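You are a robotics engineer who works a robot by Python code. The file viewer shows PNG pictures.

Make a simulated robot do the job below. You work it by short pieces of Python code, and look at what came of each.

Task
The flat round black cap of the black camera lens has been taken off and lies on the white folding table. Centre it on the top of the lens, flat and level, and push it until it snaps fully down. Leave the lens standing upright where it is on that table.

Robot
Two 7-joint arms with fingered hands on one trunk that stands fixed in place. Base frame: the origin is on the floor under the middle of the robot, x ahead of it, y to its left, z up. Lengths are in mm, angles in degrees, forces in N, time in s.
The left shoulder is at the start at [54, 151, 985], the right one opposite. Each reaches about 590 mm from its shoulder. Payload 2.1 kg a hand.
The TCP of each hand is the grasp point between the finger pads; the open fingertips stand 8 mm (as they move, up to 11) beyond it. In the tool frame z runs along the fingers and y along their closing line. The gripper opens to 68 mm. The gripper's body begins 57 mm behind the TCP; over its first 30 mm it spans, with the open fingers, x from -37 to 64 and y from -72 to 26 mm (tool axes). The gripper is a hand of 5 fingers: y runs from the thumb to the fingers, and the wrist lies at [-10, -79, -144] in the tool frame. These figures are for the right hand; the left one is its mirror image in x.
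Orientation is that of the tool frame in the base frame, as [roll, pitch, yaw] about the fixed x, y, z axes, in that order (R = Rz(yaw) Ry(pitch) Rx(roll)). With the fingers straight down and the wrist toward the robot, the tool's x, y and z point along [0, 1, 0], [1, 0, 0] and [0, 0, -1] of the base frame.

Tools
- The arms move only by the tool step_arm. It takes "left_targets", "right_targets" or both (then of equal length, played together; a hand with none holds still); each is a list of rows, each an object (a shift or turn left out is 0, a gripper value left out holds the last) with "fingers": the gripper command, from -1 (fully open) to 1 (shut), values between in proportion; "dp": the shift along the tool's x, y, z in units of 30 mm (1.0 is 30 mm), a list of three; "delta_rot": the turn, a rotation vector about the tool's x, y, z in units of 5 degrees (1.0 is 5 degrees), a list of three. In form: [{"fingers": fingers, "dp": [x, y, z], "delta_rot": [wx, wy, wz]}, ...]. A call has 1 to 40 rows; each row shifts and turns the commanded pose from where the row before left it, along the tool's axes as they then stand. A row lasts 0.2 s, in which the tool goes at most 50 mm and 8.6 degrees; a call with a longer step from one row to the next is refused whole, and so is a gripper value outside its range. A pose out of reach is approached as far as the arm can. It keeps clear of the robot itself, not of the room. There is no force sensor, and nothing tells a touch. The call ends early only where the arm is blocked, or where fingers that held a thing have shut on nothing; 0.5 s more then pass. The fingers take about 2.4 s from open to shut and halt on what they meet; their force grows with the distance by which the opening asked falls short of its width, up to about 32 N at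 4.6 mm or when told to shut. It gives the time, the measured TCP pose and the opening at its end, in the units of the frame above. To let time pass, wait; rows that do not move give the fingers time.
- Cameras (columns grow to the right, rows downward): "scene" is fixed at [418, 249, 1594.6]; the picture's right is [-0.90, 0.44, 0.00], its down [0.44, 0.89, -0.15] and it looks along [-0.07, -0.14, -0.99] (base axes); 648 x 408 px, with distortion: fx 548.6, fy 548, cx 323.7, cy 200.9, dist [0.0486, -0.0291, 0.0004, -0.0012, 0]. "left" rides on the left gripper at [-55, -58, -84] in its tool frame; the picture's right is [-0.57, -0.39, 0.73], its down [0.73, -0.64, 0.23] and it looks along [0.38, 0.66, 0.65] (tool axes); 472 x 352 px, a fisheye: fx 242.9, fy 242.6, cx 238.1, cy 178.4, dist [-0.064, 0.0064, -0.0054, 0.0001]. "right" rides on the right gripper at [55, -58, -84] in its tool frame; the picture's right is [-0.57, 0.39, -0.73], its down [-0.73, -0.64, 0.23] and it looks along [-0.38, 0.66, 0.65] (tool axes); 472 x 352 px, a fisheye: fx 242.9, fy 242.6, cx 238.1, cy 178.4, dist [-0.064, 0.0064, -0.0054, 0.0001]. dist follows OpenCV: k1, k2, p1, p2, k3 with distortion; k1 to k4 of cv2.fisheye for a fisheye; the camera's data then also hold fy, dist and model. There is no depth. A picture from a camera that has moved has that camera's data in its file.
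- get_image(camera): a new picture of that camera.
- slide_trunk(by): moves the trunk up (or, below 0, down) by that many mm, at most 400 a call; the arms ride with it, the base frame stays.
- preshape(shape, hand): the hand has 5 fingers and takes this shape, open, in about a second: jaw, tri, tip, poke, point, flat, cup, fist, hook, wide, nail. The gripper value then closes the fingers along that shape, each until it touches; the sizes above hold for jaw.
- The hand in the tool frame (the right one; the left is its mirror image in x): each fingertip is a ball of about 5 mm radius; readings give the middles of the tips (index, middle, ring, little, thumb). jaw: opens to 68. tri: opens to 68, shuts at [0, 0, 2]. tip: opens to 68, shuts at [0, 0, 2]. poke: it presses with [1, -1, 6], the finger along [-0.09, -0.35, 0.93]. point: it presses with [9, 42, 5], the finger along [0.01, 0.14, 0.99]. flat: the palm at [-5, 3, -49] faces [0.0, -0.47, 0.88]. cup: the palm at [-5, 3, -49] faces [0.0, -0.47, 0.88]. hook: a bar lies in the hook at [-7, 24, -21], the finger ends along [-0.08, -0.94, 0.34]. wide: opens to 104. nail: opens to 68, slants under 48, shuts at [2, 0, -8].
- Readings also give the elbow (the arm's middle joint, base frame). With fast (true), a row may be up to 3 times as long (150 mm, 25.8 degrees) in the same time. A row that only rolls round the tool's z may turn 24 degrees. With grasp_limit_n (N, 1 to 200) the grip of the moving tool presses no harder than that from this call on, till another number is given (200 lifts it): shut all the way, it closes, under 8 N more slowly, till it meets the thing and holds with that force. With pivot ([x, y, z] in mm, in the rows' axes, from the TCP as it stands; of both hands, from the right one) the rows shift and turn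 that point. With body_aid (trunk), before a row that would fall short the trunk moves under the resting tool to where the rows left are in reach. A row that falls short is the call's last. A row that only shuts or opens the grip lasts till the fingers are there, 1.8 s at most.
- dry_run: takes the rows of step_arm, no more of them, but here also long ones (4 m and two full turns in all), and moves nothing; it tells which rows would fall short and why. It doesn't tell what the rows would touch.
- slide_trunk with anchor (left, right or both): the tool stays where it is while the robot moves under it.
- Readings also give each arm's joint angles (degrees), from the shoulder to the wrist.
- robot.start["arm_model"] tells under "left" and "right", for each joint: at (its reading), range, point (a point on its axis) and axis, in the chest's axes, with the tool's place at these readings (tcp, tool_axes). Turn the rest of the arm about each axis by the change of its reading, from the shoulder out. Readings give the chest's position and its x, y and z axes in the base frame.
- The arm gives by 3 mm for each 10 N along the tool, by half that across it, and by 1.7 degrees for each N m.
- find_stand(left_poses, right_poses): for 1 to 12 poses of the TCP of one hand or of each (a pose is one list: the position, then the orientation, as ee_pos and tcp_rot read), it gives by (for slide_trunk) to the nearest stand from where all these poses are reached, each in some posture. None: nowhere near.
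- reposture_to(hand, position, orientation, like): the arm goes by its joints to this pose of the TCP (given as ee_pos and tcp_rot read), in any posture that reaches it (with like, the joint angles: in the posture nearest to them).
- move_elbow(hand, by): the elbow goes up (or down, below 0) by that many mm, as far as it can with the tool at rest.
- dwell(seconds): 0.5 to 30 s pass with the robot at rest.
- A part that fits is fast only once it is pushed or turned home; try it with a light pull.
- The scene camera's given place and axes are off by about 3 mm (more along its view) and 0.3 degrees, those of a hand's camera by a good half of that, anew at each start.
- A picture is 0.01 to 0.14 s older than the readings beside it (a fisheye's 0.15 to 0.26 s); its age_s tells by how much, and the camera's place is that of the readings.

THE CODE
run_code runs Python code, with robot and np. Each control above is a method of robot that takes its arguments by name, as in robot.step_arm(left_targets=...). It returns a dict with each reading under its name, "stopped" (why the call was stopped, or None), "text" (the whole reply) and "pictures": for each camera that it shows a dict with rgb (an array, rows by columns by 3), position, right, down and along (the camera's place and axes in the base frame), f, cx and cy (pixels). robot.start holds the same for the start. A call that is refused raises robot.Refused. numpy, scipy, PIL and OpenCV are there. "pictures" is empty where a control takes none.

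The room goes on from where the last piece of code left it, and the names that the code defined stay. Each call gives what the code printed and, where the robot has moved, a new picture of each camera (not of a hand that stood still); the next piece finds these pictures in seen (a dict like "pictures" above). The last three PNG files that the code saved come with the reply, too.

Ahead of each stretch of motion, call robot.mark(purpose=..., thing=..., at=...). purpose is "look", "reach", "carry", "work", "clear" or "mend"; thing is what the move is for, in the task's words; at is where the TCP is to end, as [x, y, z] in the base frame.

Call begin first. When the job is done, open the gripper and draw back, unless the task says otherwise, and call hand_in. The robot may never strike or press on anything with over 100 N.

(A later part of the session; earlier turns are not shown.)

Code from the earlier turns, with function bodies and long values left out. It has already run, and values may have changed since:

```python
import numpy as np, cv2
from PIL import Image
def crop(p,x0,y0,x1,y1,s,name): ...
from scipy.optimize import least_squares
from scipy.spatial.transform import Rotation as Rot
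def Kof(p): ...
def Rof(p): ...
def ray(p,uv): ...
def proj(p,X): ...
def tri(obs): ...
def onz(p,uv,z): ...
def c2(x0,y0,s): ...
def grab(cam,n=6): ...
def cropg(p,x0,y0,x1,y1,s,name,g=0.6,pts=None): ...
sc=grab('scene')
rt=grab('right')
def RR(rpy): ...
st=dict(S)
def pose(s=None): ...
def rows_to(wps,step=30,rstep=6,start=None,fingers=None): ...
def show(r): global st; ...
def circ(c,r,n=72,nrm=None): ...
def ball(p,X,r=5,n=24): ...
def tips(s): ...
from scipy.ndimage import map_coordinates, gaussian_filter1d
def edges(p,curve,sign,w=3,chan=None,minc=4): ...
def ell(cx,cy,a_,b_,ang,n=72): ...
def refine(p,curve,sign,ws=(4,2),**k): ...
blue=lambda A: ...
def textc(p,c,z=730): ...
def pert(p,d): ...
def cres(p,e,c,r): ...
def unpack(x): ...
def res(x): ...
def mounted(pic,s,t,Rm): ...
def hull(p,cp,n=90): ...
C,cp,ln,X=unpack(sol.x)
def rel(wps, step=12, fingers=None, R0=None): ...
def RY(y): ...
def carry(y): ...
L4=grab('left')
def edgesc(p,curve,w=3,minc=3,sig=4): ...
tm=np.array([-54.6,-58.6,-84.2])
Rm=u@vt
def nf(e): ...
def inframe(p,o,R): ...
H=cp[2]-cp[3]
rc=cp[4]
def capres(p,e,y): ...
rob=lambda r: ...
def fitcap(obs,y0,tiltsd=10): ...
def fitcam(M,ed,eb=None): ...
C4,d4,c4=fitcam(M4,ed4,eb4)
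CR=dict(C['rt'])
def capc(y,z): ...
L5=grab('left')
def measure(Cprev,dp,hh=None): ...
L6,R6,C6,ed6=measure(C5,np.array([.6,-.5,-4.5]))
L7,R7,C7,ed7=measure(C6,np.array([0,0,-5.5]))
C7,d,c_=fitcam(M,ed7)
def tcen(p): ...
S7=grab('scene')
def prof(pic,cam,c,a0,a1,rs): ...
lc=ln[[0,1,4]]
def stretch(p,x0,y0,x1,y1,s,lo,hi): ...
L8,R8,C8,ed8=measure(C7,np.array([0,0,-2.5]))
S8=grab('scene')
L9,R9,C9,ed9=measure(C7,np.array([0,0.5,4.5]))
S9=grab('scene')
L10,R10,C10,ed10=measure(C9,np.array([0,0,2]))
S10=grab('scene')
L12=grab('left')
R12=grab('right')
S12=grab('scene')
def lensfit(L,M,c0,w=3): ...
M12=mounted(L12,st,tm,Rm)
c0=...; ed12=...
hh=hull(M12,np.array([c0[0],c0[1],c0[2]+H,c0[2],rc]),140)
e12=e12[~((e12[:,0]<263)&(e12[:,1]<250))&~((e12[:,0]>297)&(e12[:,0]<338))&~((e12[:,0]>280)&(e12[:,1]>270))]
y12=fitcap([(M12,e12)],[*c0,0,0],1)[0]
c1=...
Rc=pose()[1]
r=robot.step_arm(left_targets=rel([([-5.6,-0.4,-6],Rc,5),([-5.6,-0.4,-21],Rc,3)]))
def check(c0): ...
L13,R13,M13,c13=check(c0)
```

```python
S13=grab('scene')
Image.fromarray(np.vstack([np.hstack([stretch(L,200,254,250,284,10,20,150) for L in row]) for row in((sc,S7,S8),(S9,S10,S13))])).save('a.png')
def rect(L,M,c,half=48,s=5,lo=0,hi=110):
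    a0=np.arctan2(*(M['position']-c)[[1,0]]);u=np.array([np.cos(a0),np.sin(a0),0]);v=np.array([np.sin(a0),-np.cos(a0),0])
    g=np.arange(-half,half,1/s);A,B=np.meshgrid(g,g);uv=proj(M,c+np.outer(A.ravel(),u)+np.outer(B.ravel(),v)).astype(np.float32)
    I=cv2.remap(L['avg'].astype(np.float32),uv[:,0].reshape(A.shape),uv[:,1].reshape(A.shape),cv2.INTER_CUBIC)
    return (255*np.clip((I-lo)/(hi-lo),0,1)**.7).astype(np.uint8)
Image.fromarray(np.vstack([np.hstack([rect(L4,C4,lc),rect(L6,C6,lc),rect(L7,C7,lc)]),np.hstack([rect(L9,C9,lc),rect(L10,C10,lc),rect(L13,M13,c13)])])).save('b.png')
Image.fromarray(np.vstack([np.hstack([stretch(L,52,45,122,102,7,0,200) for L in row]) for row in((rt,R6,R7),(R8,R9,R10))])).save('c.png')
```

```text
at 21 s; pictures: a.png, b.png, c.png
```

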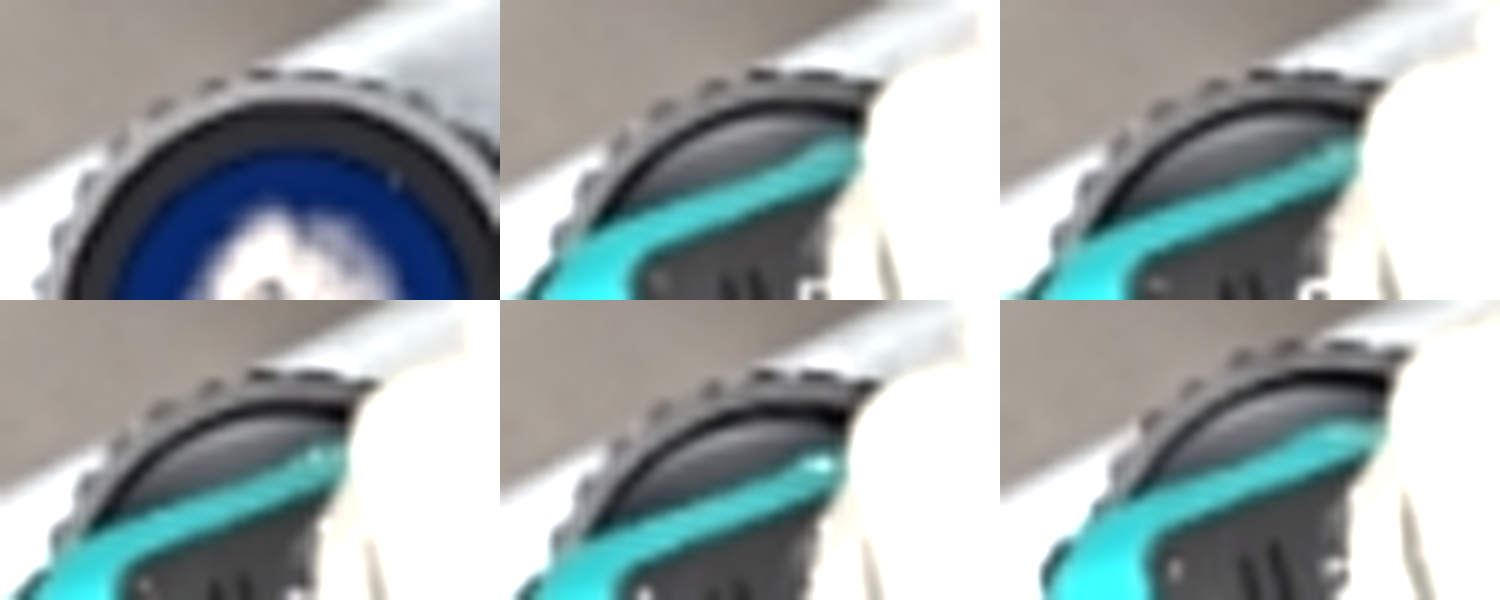

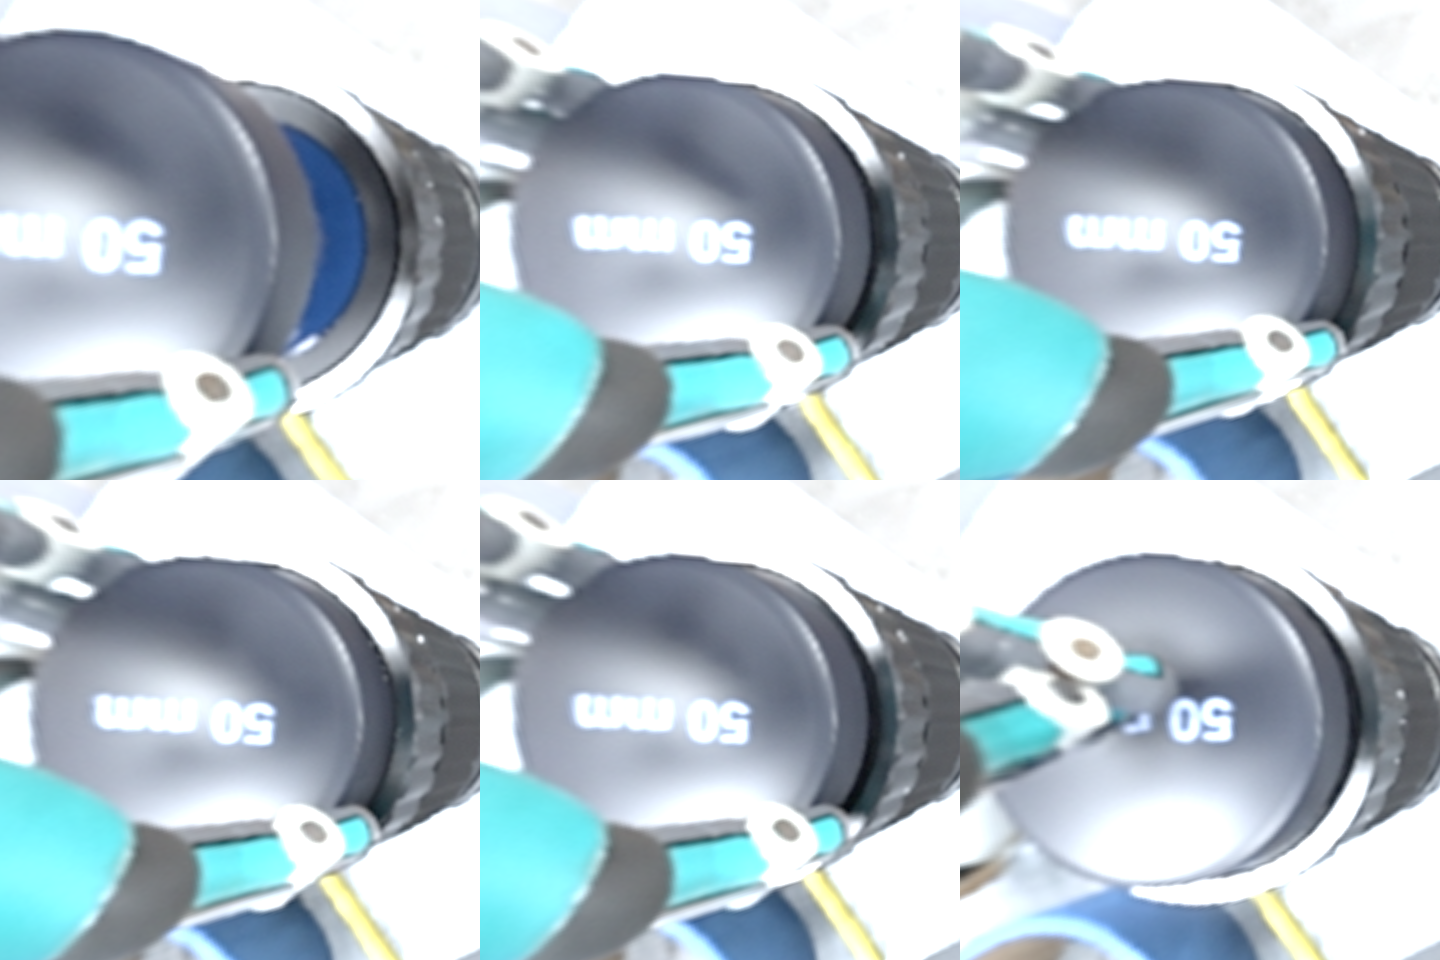

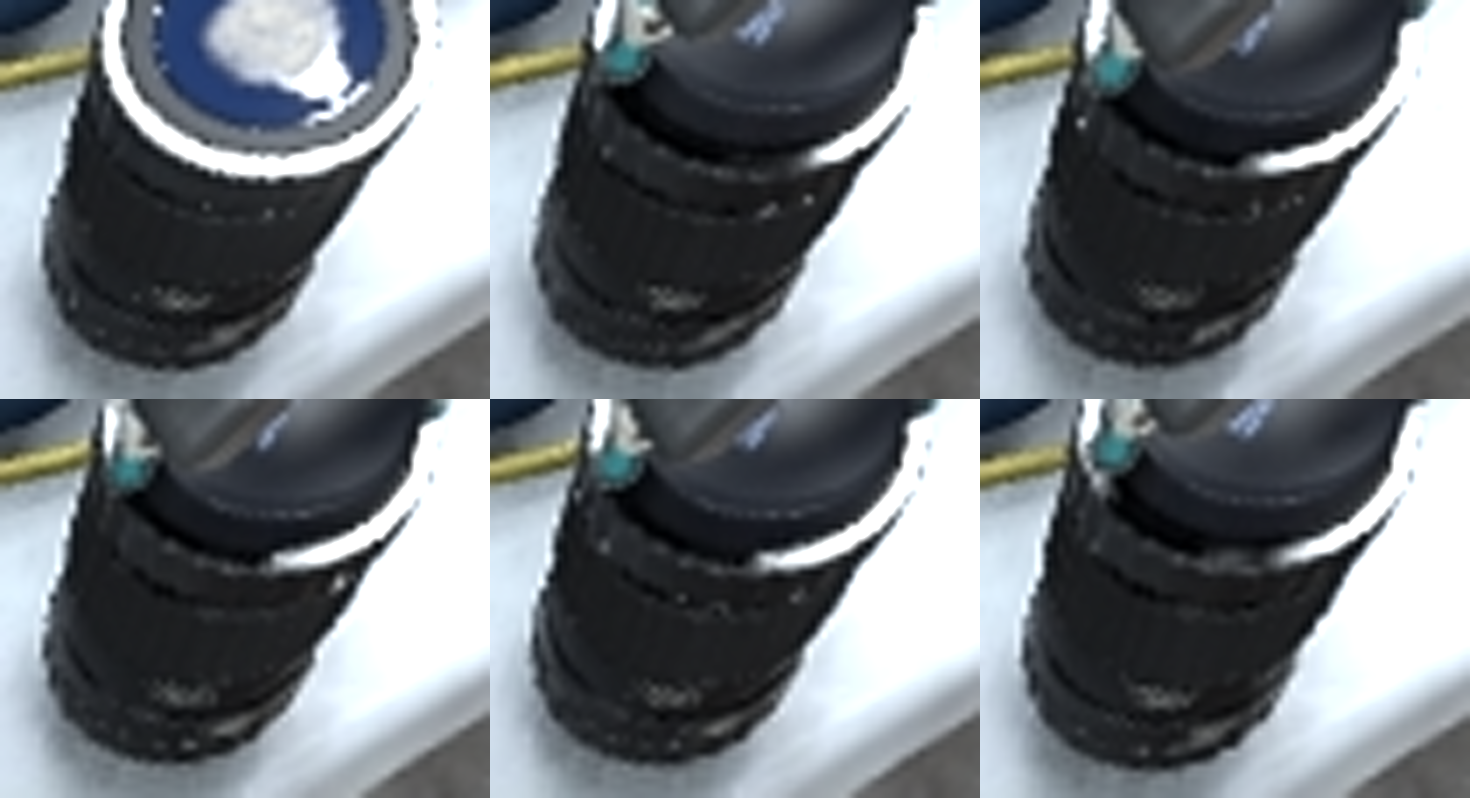

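```python
def samp(pic,cam,P):
    uv=proj(cam,P);return map_coordinates(pic['avg'].mean(2),[uv[:,1],uv[:,0]],order=3)
def annulus(c,r0,r1,a0,a1,dr=.4,da=.7):
    R_,T_=np.meshgrid(np.arange(r0,r1,dr),np.radians(np.arange(a0,a1,da)));R_=R_.ravel();T_=T_.ravel()
    return np.array(c)+np.c_[R_*np.cos(T_),R_*np.sin(T_),0*R_]
def hp(pic):
    G=pic['avg'].mean(2).astype(np.float32);return {'avg':(cv2.GaussianBlur(G,(0,0),.5)-cv2.GaussianBlur(G,(0,0),1.5))[...,None]}
Pk=annulus(lc,34,38,-125,-50);ref=samp(hp(sc),C['sc'],Pk)
rr=np.arange(25,35,.05)
for n,Sx,g in(('S7',S7,(0,0)),('S8',S8,(0,0)),('S9',S9,(0,0)),('S10',S10,(0,0)),('S12',S12,(-6.5,-1.3)),('S13',S13,(-6.5,-1.3))):
    Hx=hp(Sx);best=None
    for th in(-3,0,3):
        s=least_squares(lambda x:samp(Hx,C['sc'],lc+Rot.from_euler('z',x[2],degrees=True).apply(Pk-lc)+[x[0],x[1],0])*x[3]-ref,[*g,th,1],diff_step=None)
        if best is None or s.cost<best.cost: best=s
    cx_=lc+[best.x[0],best.x[1],0];o=[];o2=[]
    for a0 in range(-130,-75,10):
        pr=prof(Sx,C['sc'],cx_+[0,0,9],a0,a0+10,np.arange(25,35,.25));from scipy.interpolate import CubicSpline
        d=CubicSpline(np.arange(25,35,.25),pr)(rr,1);o.append(rr[np.argmin(d*(rr<31.5))]);o2.append(rr[np.argmax(d*(rr>29.5))])
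    print(n,best.x,round(best.cost),'cap edge',np.array(o),'ring',np.array(o2))
```

```text
S7 [ 0.05  0.24 -0.15  0.96] 8533 cap edge [29.9  29.75 29.7  29.45 29.2  28.9 ] ring [32.4  32.2  31.95 31.55 31.3  30.95]
S8 [ 0.01  0.26 -0.09  0.95] 10289 cap edge [29.95 29.8  29.75 29.5  29.2  28.9 ] ring [32.45 32.2  32.   31.6  31.3  30.9 ]
S9 [ 0.06  0.22 -0.03  0.96] 9528 cap edge [29.65 29.55 29.6  29.45 29.25 29.05] ring [32.25 32.15 31.85 31.5  31.35 31.05]
S10 [0.08 0.37 0.02 0.97] 11957 cap edge [25.   29.3  29.25 29.25 29.2  29.05] ring [32.2 32.  31.7 31.4 31.2 31. ]
S12 [-6.54 -0.99  1.92  1.05] 15125 cap edge [30.65 29.9  29.8  29.6  29.45 29.2 ] ring [32.5  32.25 32.   31.75 31.55 31.2 ]
S13 [-6.44 -1.02  1.51  1.03] 16908 cap edge [30.   30.   29.8  29.55 29.4  29.15] ring [32.5  32.25 31.95 31.75 31.5  31.15]
at 21 s; pictures: none, as the robot has not moved
```

```python
Ls=dict(L4=L4,L5=L5,L6=L6,L7=L7,L8=L8,L9=L9,L10=L10,L12=L12,L13=L13)
def g8(p):
    G=np.log(p['avg'].mean(2).astype(np.float32)+12);G=G-cv2.GaussianBlur(G,(0,0),4);return np.clip(128+220*G,0,255).astype(np.uint8)
mask=np.zeros((352,472),np.uint8);cv2.circle(mask,(238,178),228,255,-1);mask[:8]=0;mask[-7:]=0
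cv2.fillPoly(mask,[np.array([(0,210),(120,135),(215,135),(245,150),(310,148),(380,195),(385,260),(320,298),(200,305),(150,290),(100,352),(0,352)])],0)
f0=cv2.goodFeaturesToTrack(g8(L6),260,.004,7,mask=mask,blockSize=5)
tr={};ok=np.ones(len(f0),bool)
for k,L in Ls.items():
    kw=dict(winSize=(11,11),maxLevel=2,criteria=(3,50,.001))
    f1,s1,er=cv2.calcOpticalFlowPyrLK(g8(L6),g8(L),f0,None,**kw);fb,s2,_=cv2.calcOpticalFlowPyrLK(g8(L),g8(L6),f1,None,**kw)
    tr[k]=(f1[:,0].astype(float),(s1[:,0]>0)&(np.linalg.norm(fb-f0,axis=2)[:,0]<.25))
ok=np.sum([v[1] for v in tr.values()],0)>=8;print(ok.sum())
d0=ray(C6,f0[ok,0]);ks=[k for k in Ls if k!='L6']
def camread(L): return (mounted(L,L['st'],tm,Rm)['position']+L['position'])/2
pri={k:camread(Ls[k])-camread(L6) for k in ks}
iv0=np.clip(-d0[:,2]/900,1/3000,None)*1000
uv=f0[ok,0]
known={}
for i,(u_,v_) in enumerate(uv):
    if 280<u_<305 and 320<v_<345: known[i]=726
    if u_>330 and u_<400 and v_>322: known[i]=752
def ba(x):
    cams=x[:6*len(ks)].reshape(-1,6);iv=x[6*len(ks)+3:];off=x[6*len(ks):6*len(ks)+3];out=[off/.8]
    for k,c_ in zip(ks,cams):
        q=pert(C6,np.r_[0,0,0,c_[3:]]);P=C6['position']+d0-np.outer(iv/1000,c_[:3])
        e=(proj(q,P)-tr[k][0][ok])*tr[k][1][ok][:,None];out+=[(np.sign(e)*np.sqrt(np.log1p((e/.12)**2))).ravel(),(c_[:3]-pri[k]-off)/.8]
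    out.append([(iv[i]-1000*-d0[i,2]/(C6['position'][2]-z))/.15 for i,z in known.items()]);out.append((iv-iv0)/6)
    return np.concatenate(out)
x0=np.r_[np.concatenate([np.r_[pri[k],np.degrees((pose(Ls[k]['st'])[1]*pose(L6['st'])[1].inv()).as_rotvec())] for k in ks]),0,0,0,np.where(uv[:,1]>290,5,iv0)]
sb=least_squares(ba,x0,max_nfev=80);cams=dict(zip(ks,sb.x[:48].reshape(-1,6)));cams['L6']=np.zeros(6)
sdv=np.sqrt(np.diag(np.linalg.pinv(sb.jac.T@sb.jac)))[:48].reshape(-1,6)
print(sb.cost,len(known))
for k,s_ in zip(ks,sdv): print(k,cams[k],'read',pri[k],'sd',s_[:3])
im=cv2.resize(L6['rgb'],None,fx=3,fy=3)
for (u_,v_),iv,d_ in zip(uv,sb.x[51:],d0): cv2.putText(im,'%d'%(C6['position'][2]+d_[2]*1000/iv),(int(u_*3),int(v_*3)),0,.4,(255,255,0),1);cv2.circle(im,(int(u_*3),int(v_*3)),2,(255,0,0),-1)
Image.fromarray(im).save('a.png')
```

```text
178
936.0451188055958 4
L4 [ 0.33  0.01 23.41  0.05  0.04 -0.  ] read [ 0.21 -0.72 25.65] sd [0.08 0.1  0.34]
L5 [-0.49  0.59  2.91 -0.01  0.01  0.03] read [-0.55  0.    3.95] sd [0.05 0.07 0.09]
L7 [-1.29 -0.86 -3.66  0.   -0.27 -0.04] read [-1.08 -1.01 -2.01] sd [0.05 0.08 0.09]
L8 [-0.69 -0.72 -4.68  0.07 -0.44  0.04] read [ 0.14 -0.74 -3.51] sd [0.05 0.07 0.1 ]
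L9 [-0.21 -0.86 -2.64  0.03 -0.04  0.  ] read [ 0.38 -0.79 -0.79] sd [0.05 0.07 0.09]
L10 [-0.61 -0.14  1.59  0.03 -0.   -0.03] read [1.32 0.1  3.66] sd [0.05 0.06 0.07]
L12 [-0.29  0.15 18.28  0.02  0.01 -0.  ] read [ 0.04  0.43 20.4 ] sd [0.07 0.09 0.27]
L13 [-6.22 -0.71  6.88 -0.12 -0.7   0.05] read [-5.93 -1.75  9.48] sd [0.1  0.07 0.12]
at 21 s; pictures: a.png
```

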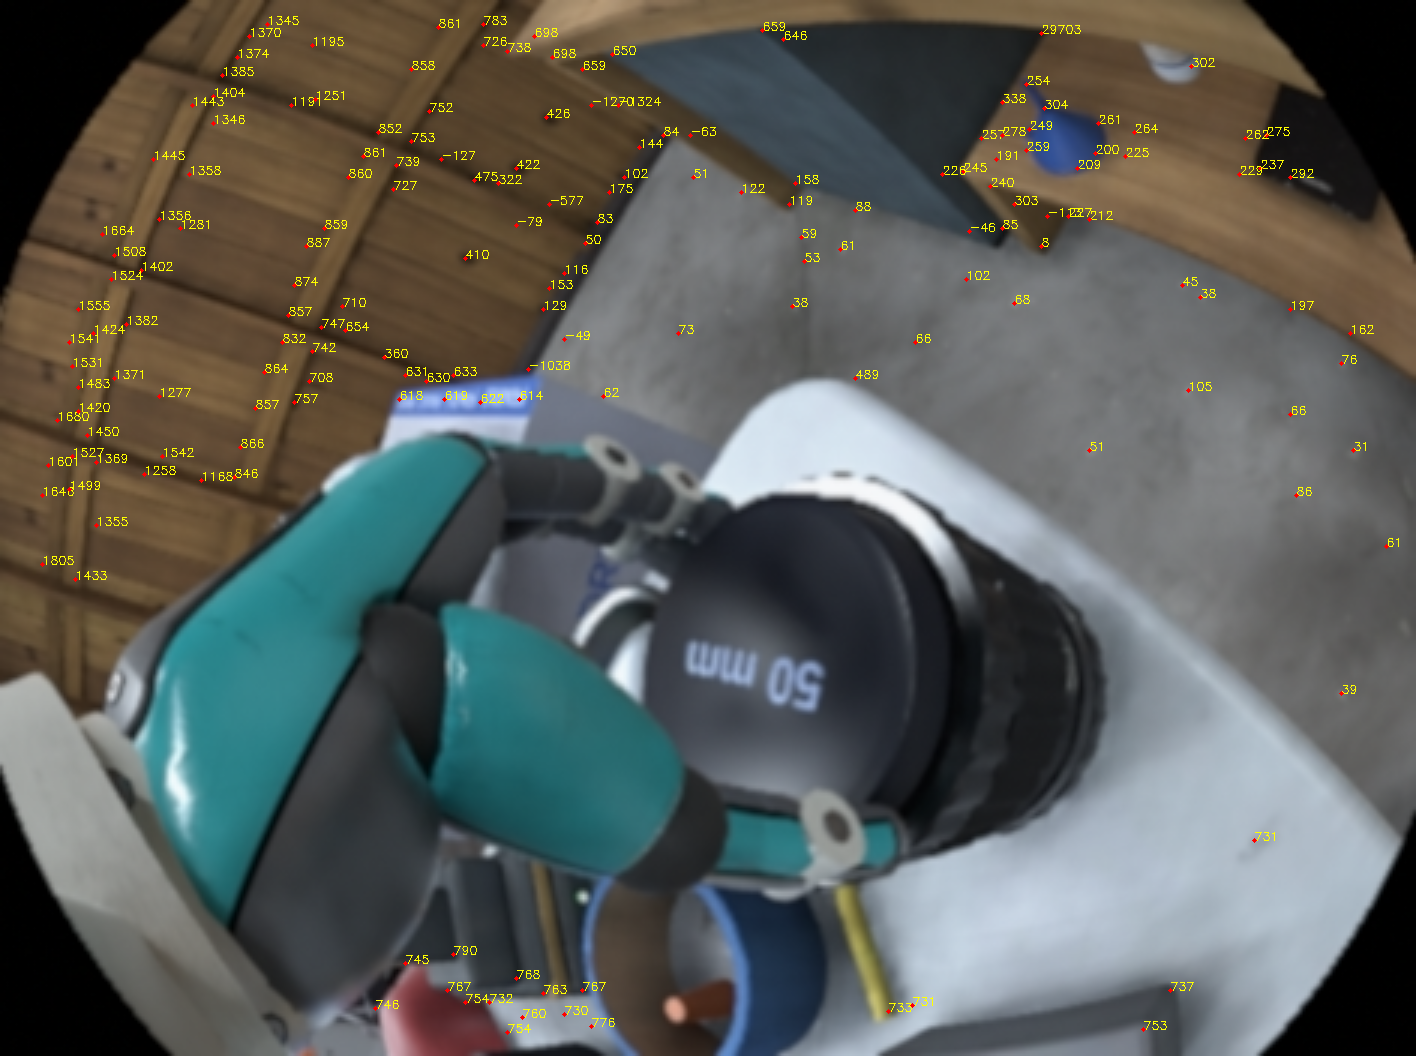

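```python
CC={k:pert(C6,np.r_[cams[k][:3]*1.05,cams[k][3:]]) for k in Ls}
def top(p):
    G=p['avg'].mean(2).astype(np.float32);G=cv2.morphologyEx(G,cv2.MORPH_TOPHAT,np.ones((15,15),np.uint8));return {'avg':cv2.GaussianBlur(G,(0,0),.7)[...,None]}
U,W_=np.meshgrid(np.arange(224,279),np.arange(208,241));uvs=np.c_[U.ravel(),W_.ravel()].astype(float)
Pt=onz(C6,uvs,819.2);reft=samp(top(L6),C6,Pt);cc0=np.array([535.4,192.1,819.2])
for k in ('L5','L6','L7','L8','L9','L10','L12','L13'):
    T_=top(Ls[k]);sel=np.ones(len(Pt),bool) if k not in('L12','L13') else uvs[:,0]>(241 if k=='L12' else 253)
    g={'L5':[0,0,3],'L12':[-6.5,-1,0],'L13':[-6.5,-1,0],'L7':[-1,-.5,-1],'L8':[-1,-.5,-1],'L9':[0,0,-1.5]}.get(k,[0,0,0])
    s=least_squares(lambda x:samp(T_,CC[k],cc0+x[:3]+Rot.from_euler('z',x[3],degrees=True).apply(Pt[sel]-cc0))*x[4]+x[5]-reft[sel],[*g,0,1,0])
    c_=lc+(np.array([-6.5,-1,0]) if k in('L12','L13') else 0)
    for w in(3,2): c_,ed,cost=lensfit(Ls[k],CC[k],c_,w)
    print(k,'text',s.x[:4],round(np.sqrt(2*s.cost/sel.sum()),1),'ring',c_-lc,len(ed),round(cost,1))
Image.fromarray(np.vstack([np.hstack([rect(Ls[k],CC[k],lc+(np.array([-6.5,-1.2,0]) if k in('L12','L13') else 0),hi=255) for k in row]) for row in(('L6','L7','L8'),('L9','L10','L13'))])).save('b.png')
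```

```text
L5 text [-0.29  0.81  2.71  0.01] 0.8 ring [ 0.7   0.19 -1.15] 47 5.0
L6 text [0. 0. 0. 0.] 0.0 ring [-0.26 -0.07  0.51] 36 3.3
L7 text [-1.06 -0.48 -1.04  0.03] 2.9 ring [-2.37 -0.48  3.07] 41 3.5
L8 text [-1.02 -0.51 -1.06 -0.03] 3.6 ring [ 1.88  0.38 -2.72] 39 5.1
L9 text [-0.05 -0.01 -1.56  0.  ] 3.9 ring [ 0.09 -0.09  0.18] 42 4.8
L10 text [ 0.11  0.87  1.59 -0.04] 3.3 ring [-1.    0.11  2.75] 35 4.5
L12 text [-6.09 -1.6   0.01  0.6 ] 7.8 ring [-5.8  -1.23 -1.65] 69 3.2
L13 text [-6.75 -2.1  -0.14  0.11] 7.6 ring [-6.48 -1.61 -1.84] 66 3.9
at 21 s; pictures: b.png
```

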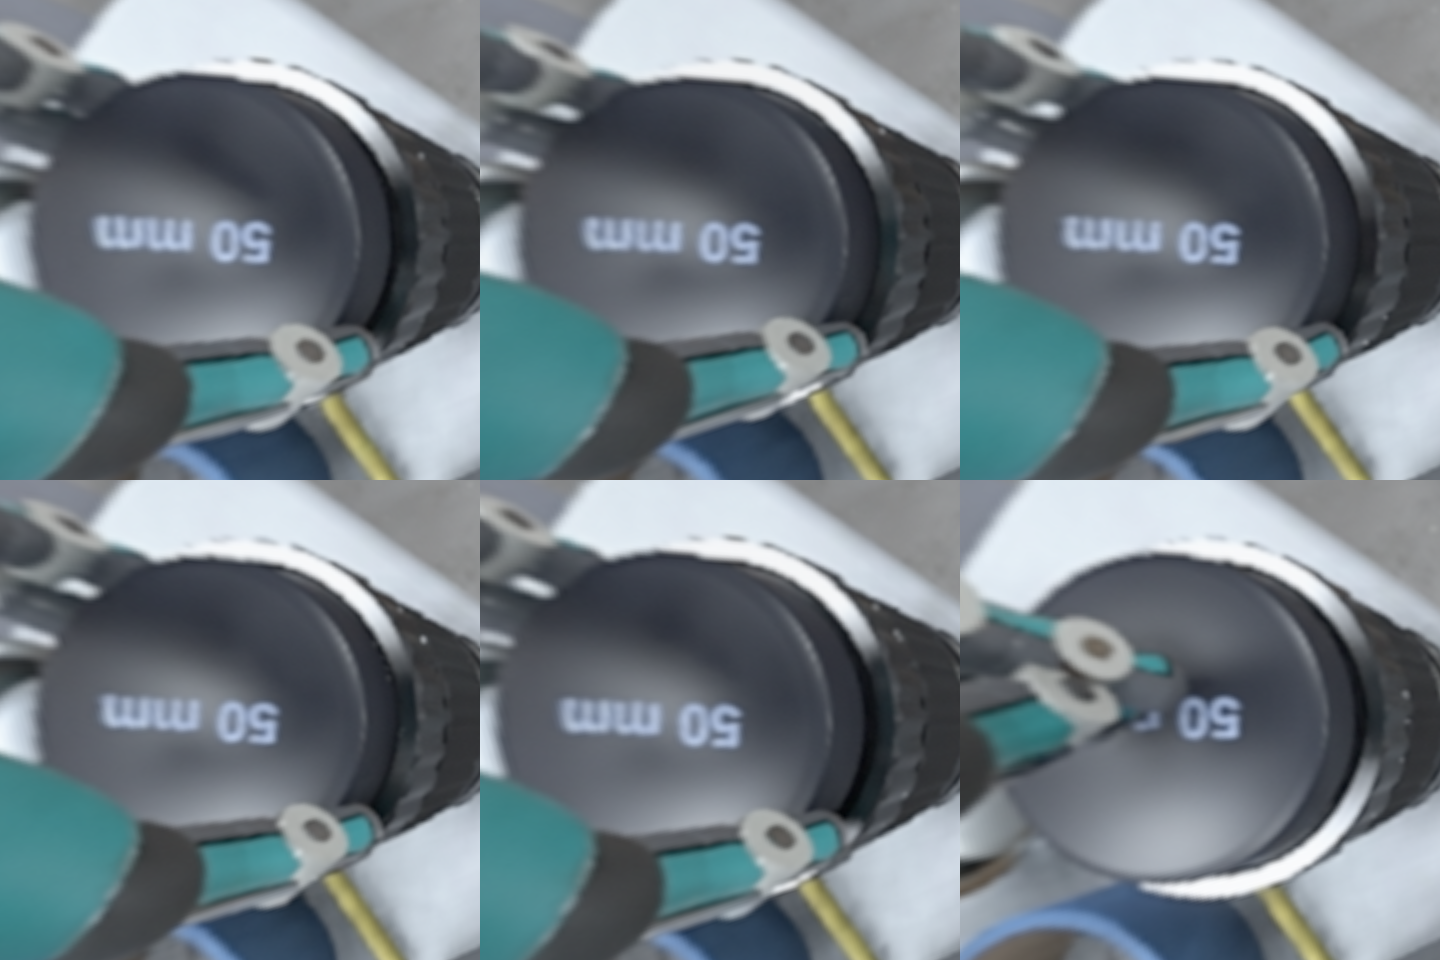

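```python
robot.mark(purpose='mend',thing='lens cap',at=[528.5,189.5,815])
rows=rel([([0,0,12],Rc,6)])+rel([([-0.3,-1.2,7],Rc,7)],fingers=-1)+[{'fingers':-1}]
r=robot.step_arm(left_targets=rows); show(r)
L14,R14,M14,c14=check(c13);S14=grab('scene')
print(c14-pose()[0])
cropg(L14,180,135,385,320,5,'a.png',g=.5)
Image.fromarray(np.hstack([stretch(L,50,15,125,105,6,0,160) for L in(R7,R12,R14)])).save('c.png')
```

```text
{'stopped': None, 'time_s': 22.6, 'left_ee_pos': [528.4, 189.3, 834.4], 'left_tcp_rot': [179.2, 0.1, 81.8], 'left_finger_gap': 63.4, 'left_shape': 'tri', 'left_fingertips': [[-6.2, 38.6, 2.0], [6.0, 38.0, 2.7], [17.0, -4.6, -37.6], [23.9, -6.3, -41.1], [0.3, -39.2, 1.6]], 'left_joint angles': [75.6, 25.0, -33.7, 56.0, 42.1, -73.0, 2.9], 'left_elbow': [246.3, 232.1, 924.1], "left joints allow a turn about the tool's z of": [20.0, -60.0], 'chest position': [39.5, 0.1, 987.9]}
lens [529.93 190.3  806.22] 7.811903281876978 67 tcp rep [527.99 189.85 834.32]
[  1.53   1.   -28.18]
at 23 s; pictures: scene, left, a.png, c.png
```

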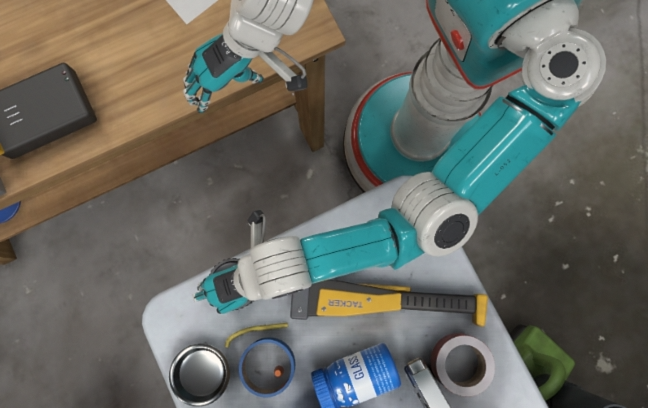

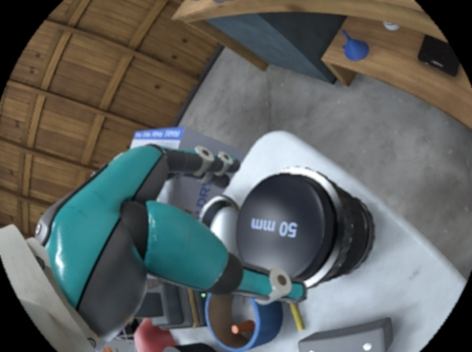

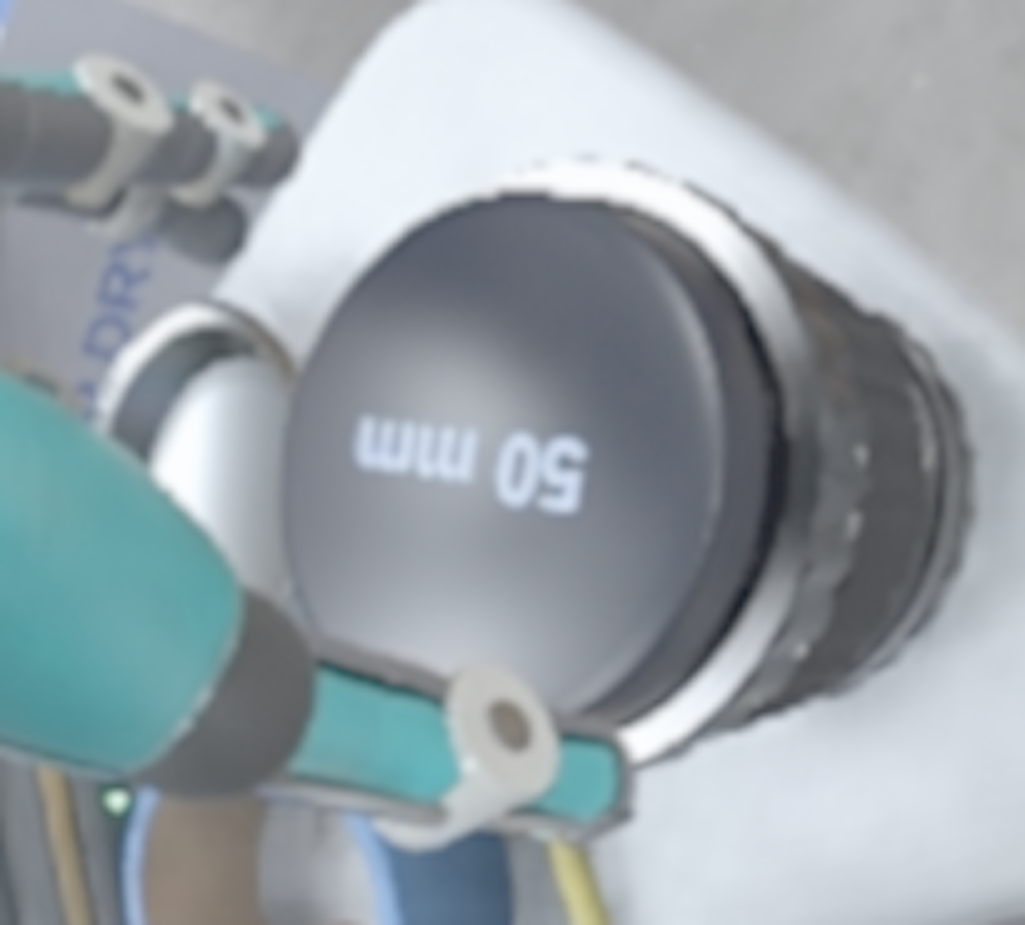

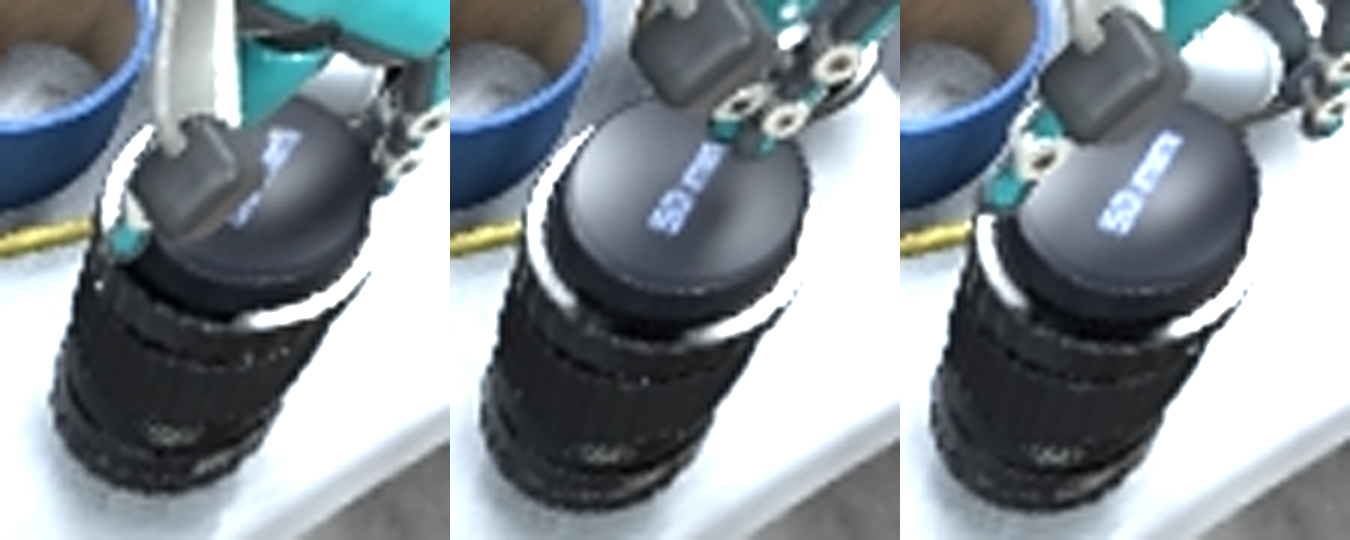

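```python
r=robot.step_arm(left_targets=rel([([0.6,-0.2,-19.3],Rc,6.5)])+[{'fingers':1}],grasp_limit_n=10); show(r)
def campose(L,g):
    kw=dict(winSize=(11,11),maxLevel=2,criteria=(3,50,.001))
    f1,s1,_=cv2.calcOpticalFlowPyrLK(g8(L6),g8(L),f0[ok],None,**kw);fb,_,_=cv2.calcOpticalFlowPyrLK(g8(L),g8(L6),f1,None,**kw)
    good=(s1[:,0]>0)&(np.linalg.norm(fb-f0[ok],axis=2)[:,0]<.25);iv=sb.x[51:]/1.05
    def f(c_):
        e=(proj(pert(C6,np.r_[0,0,0,c_[3:]]),C6['position']+d0-np.outer(iv/1000,c_[:3]))-f1[:,0])[good];return e.ravel()
    s=least_squares(f,np.r_[g,0,0,0],loss='soft_l1',f_scale=.15);s=least_squares(f,s.x,loss='cauchy',f_scale=.12);return pert(C6,s.x),s.x
def textfit(L,Cn,g,xmin=0):
    T_=top(L);sel=uvs[:,0]>xmin;best=None
    for dz in(-3,-1.5,0,1.5,3):
        s=least_squares(lambda x:samp(T_,Cn,cc0+x[:3]+Rot.from_euler('z',x[3],degrees=True).apply(Pt[sel]-cc0))*x[4]+x[5]-reft[sel],[g[0],g[1],g[2]+dz,0,1,0])
        if best is None or s.cost<best.cost: best=s
    return best.x[:4]
def full(g,L=None):
    if L is None: L=grab('left');L['st']=dict(st)
    Cn,x=campose(L,camread(L)-camread(L6)-[0,0,1]);t=textfit(L,Cn,g)
    print('cam',x,'text',t);return L,Cn
_,C14=full([-6.4,-1.6,0],L14)
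L15,C15=full([-6.4,-1.6,0]);R15=grab('right');S15=grab('scene')
l2=lc+[-6.5,-1.4,0]
Image.fromarray(np.hstack([rect(L6,C6,lc,hi=200),rect(L14,C14,l2,hi=200),rect(L15,C15,l2,hi=200)])).save('b.png')
cropg(L15,195,150,385,300,6,'a.png',g=.5)
Image.fromarray(np.hstack([stretch(L,50,15,125,105,6,0,160) for L in(R6,R14,R15)])).save('c.png')
```

```text
{'stopped': None, 'time_s': 25.5, 'left_ee_pos': [529.0, 187.8, 814.6], 'left_tcp_rot': [179.3, 0.1, 81.7], 'left_finger_gap': 58.1, 'left_shape': 'tri', 'left_fingertips': [[-5.5, 32.1, 3.0], [6.1, 32.8, 2.5], [16.5, -4.5, -41.9], [23.8, -5.2, -44.8], [-1.0, -31.9, 2.3]], 'left_joint angles': [73.5, 24.3, -33.9, 54.3, 41.6, -69.8, 2.3], 'left_elbow': [248.1, 228.1, 917.8], "left joints allow a turn about the tool's z of": [20.0, -60.0], 'chest position': [39.0, 0.1, 987.9]}
cam [-6.49 -1.16 17.45  0.02 -0.01 -0.  ] text [-7.31 -2.07  1.63  2.32]
cam [-5.81 -1.58 -1.48  0.03  0.06 -0.  ] text [-6.5  -1.86  1.09  2.44]
at 25 s; pictures: scene, left, b.png, a.png, c.png
```

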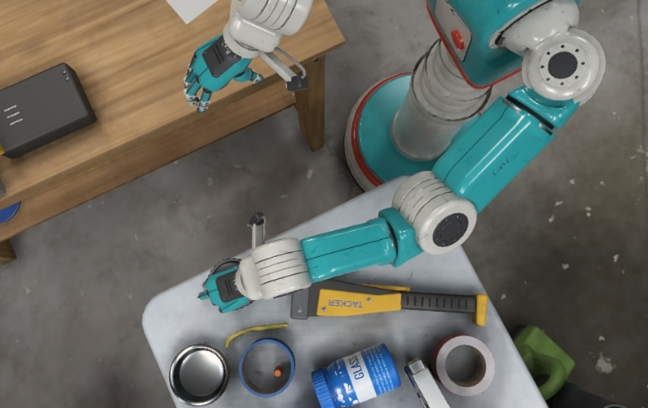

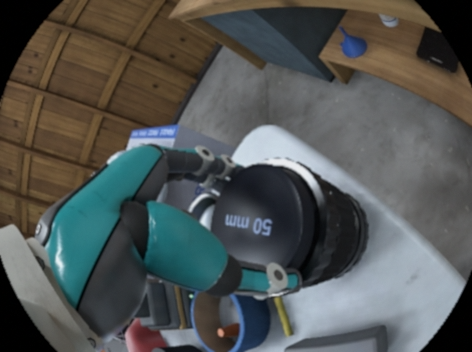

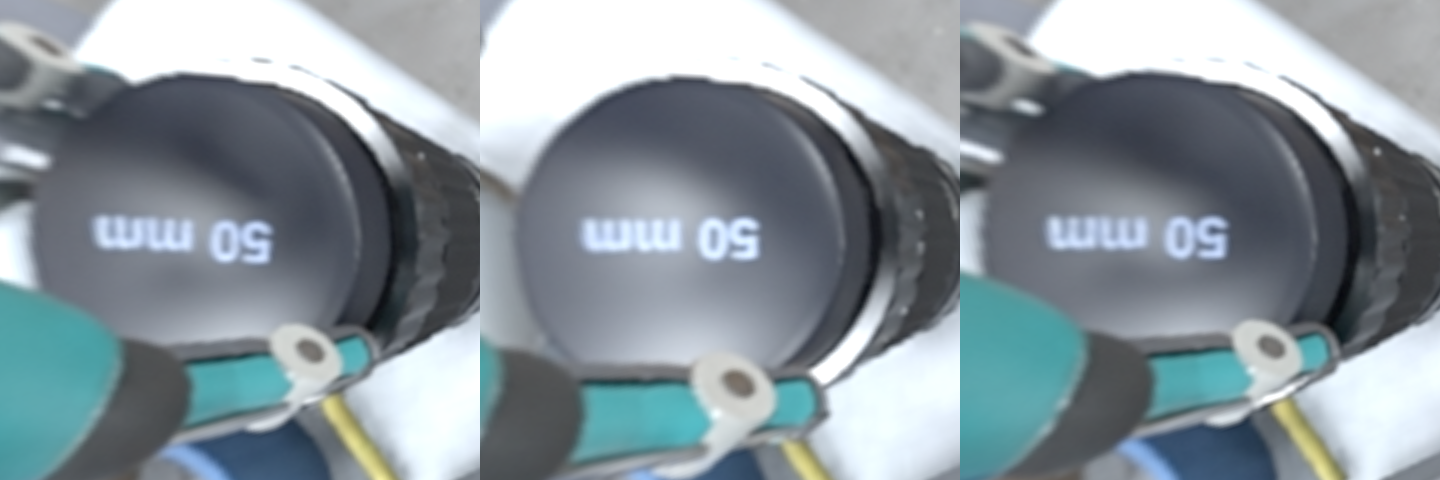

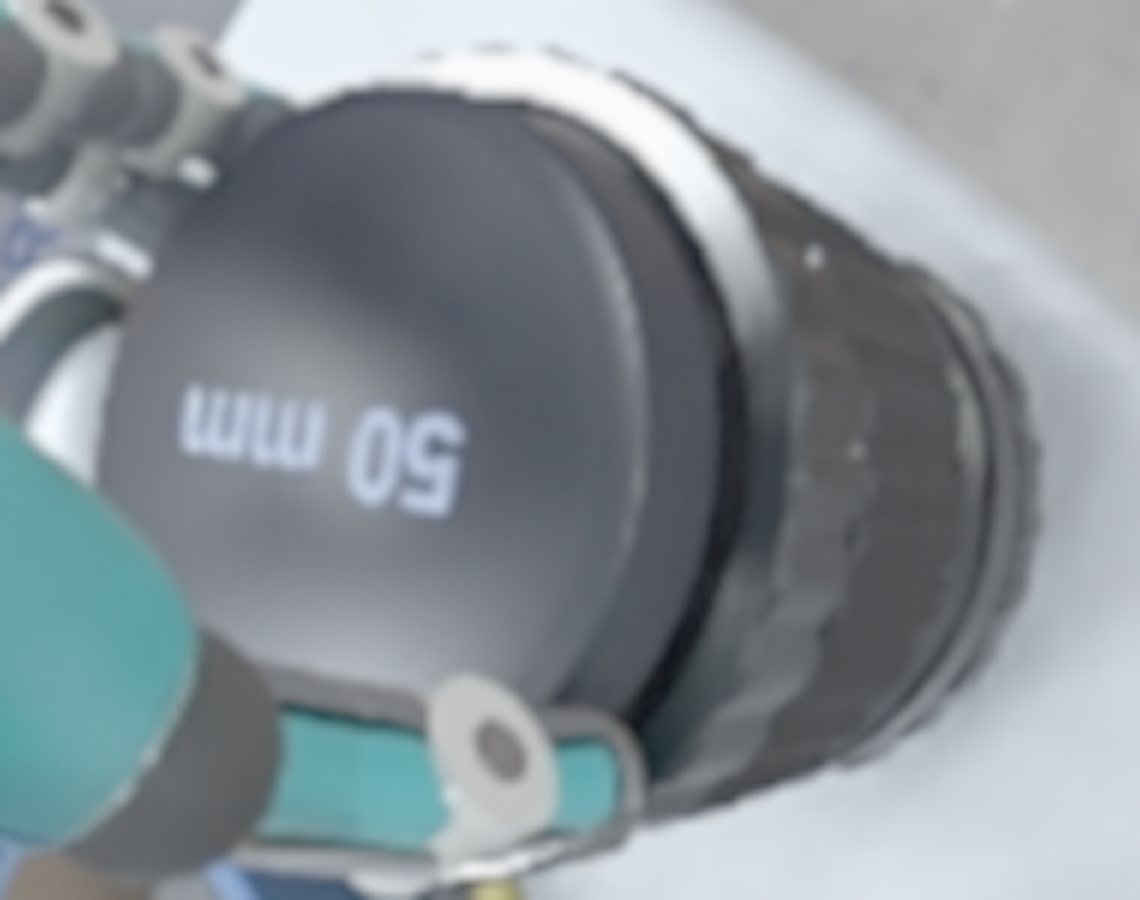

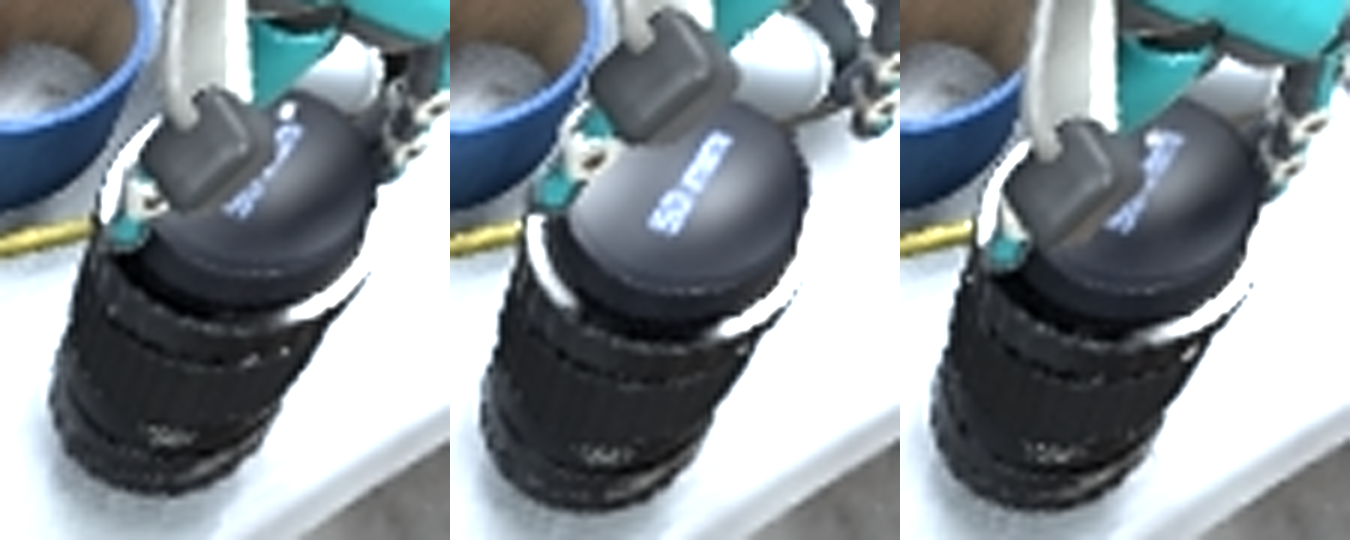

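```python
robot.mark(purpose='work',thing='lens cap',at=[529,189,818.5])
r=robot.step_arm(left_targets=rel([([0,0,4],Rc,1.4)],fingers=1),grasp_limit_n=16); show(r)
L16,C16=full([-6.4,-1.6,3.5]);R16=grab('right');S16=grab('scene')
Image.fromarray(np.hstack([stretch(L,272,160,385,285,6,0,110) for L in(L15,L16)])).save('b.png')
cropg(L16,195,150,385,300,6,'a.png',g=.5)
Image.fromarray(np.hstack([stretch(L,50,15,125,105,8,0,200) for L in(R15,R16)])).save('c.png')
```

```text
{'stopped': None, 'time_s': 26.3, 'left_ee_pos': [530.7, 188.1, 816.5], 'left_tcp_rot': [179.3, 0.1, 81.7], 'left_finger_gap': 56.3, 'left_shape': 'tri', 'left_fingertips': [[-6.2, 33.3, 2.8], [6.1, 32.8, 2.5], [16.2, -3.7, -42.8], [24.5, -3.9, -46.3], [0.4, -30.9, 2.1]], 'left_joint angles': [73.7, 24.3, -33.8, 54.5, 41.5, -70.1, 2.4], 'left_elbow': [247.5, 227.2, 917.3], "left joints allow a turn about the tool's z of": [20.0, -60.0], 'chest position': [40.5, 0.3, 988.6]}
cam [-4.25 -1.79 -0.01  0.04  0.09 -0.02] text [-3.23 -1.77  1.07  2.81]
at 26 s; pictures: scene, b.png, a.png, c.png
```

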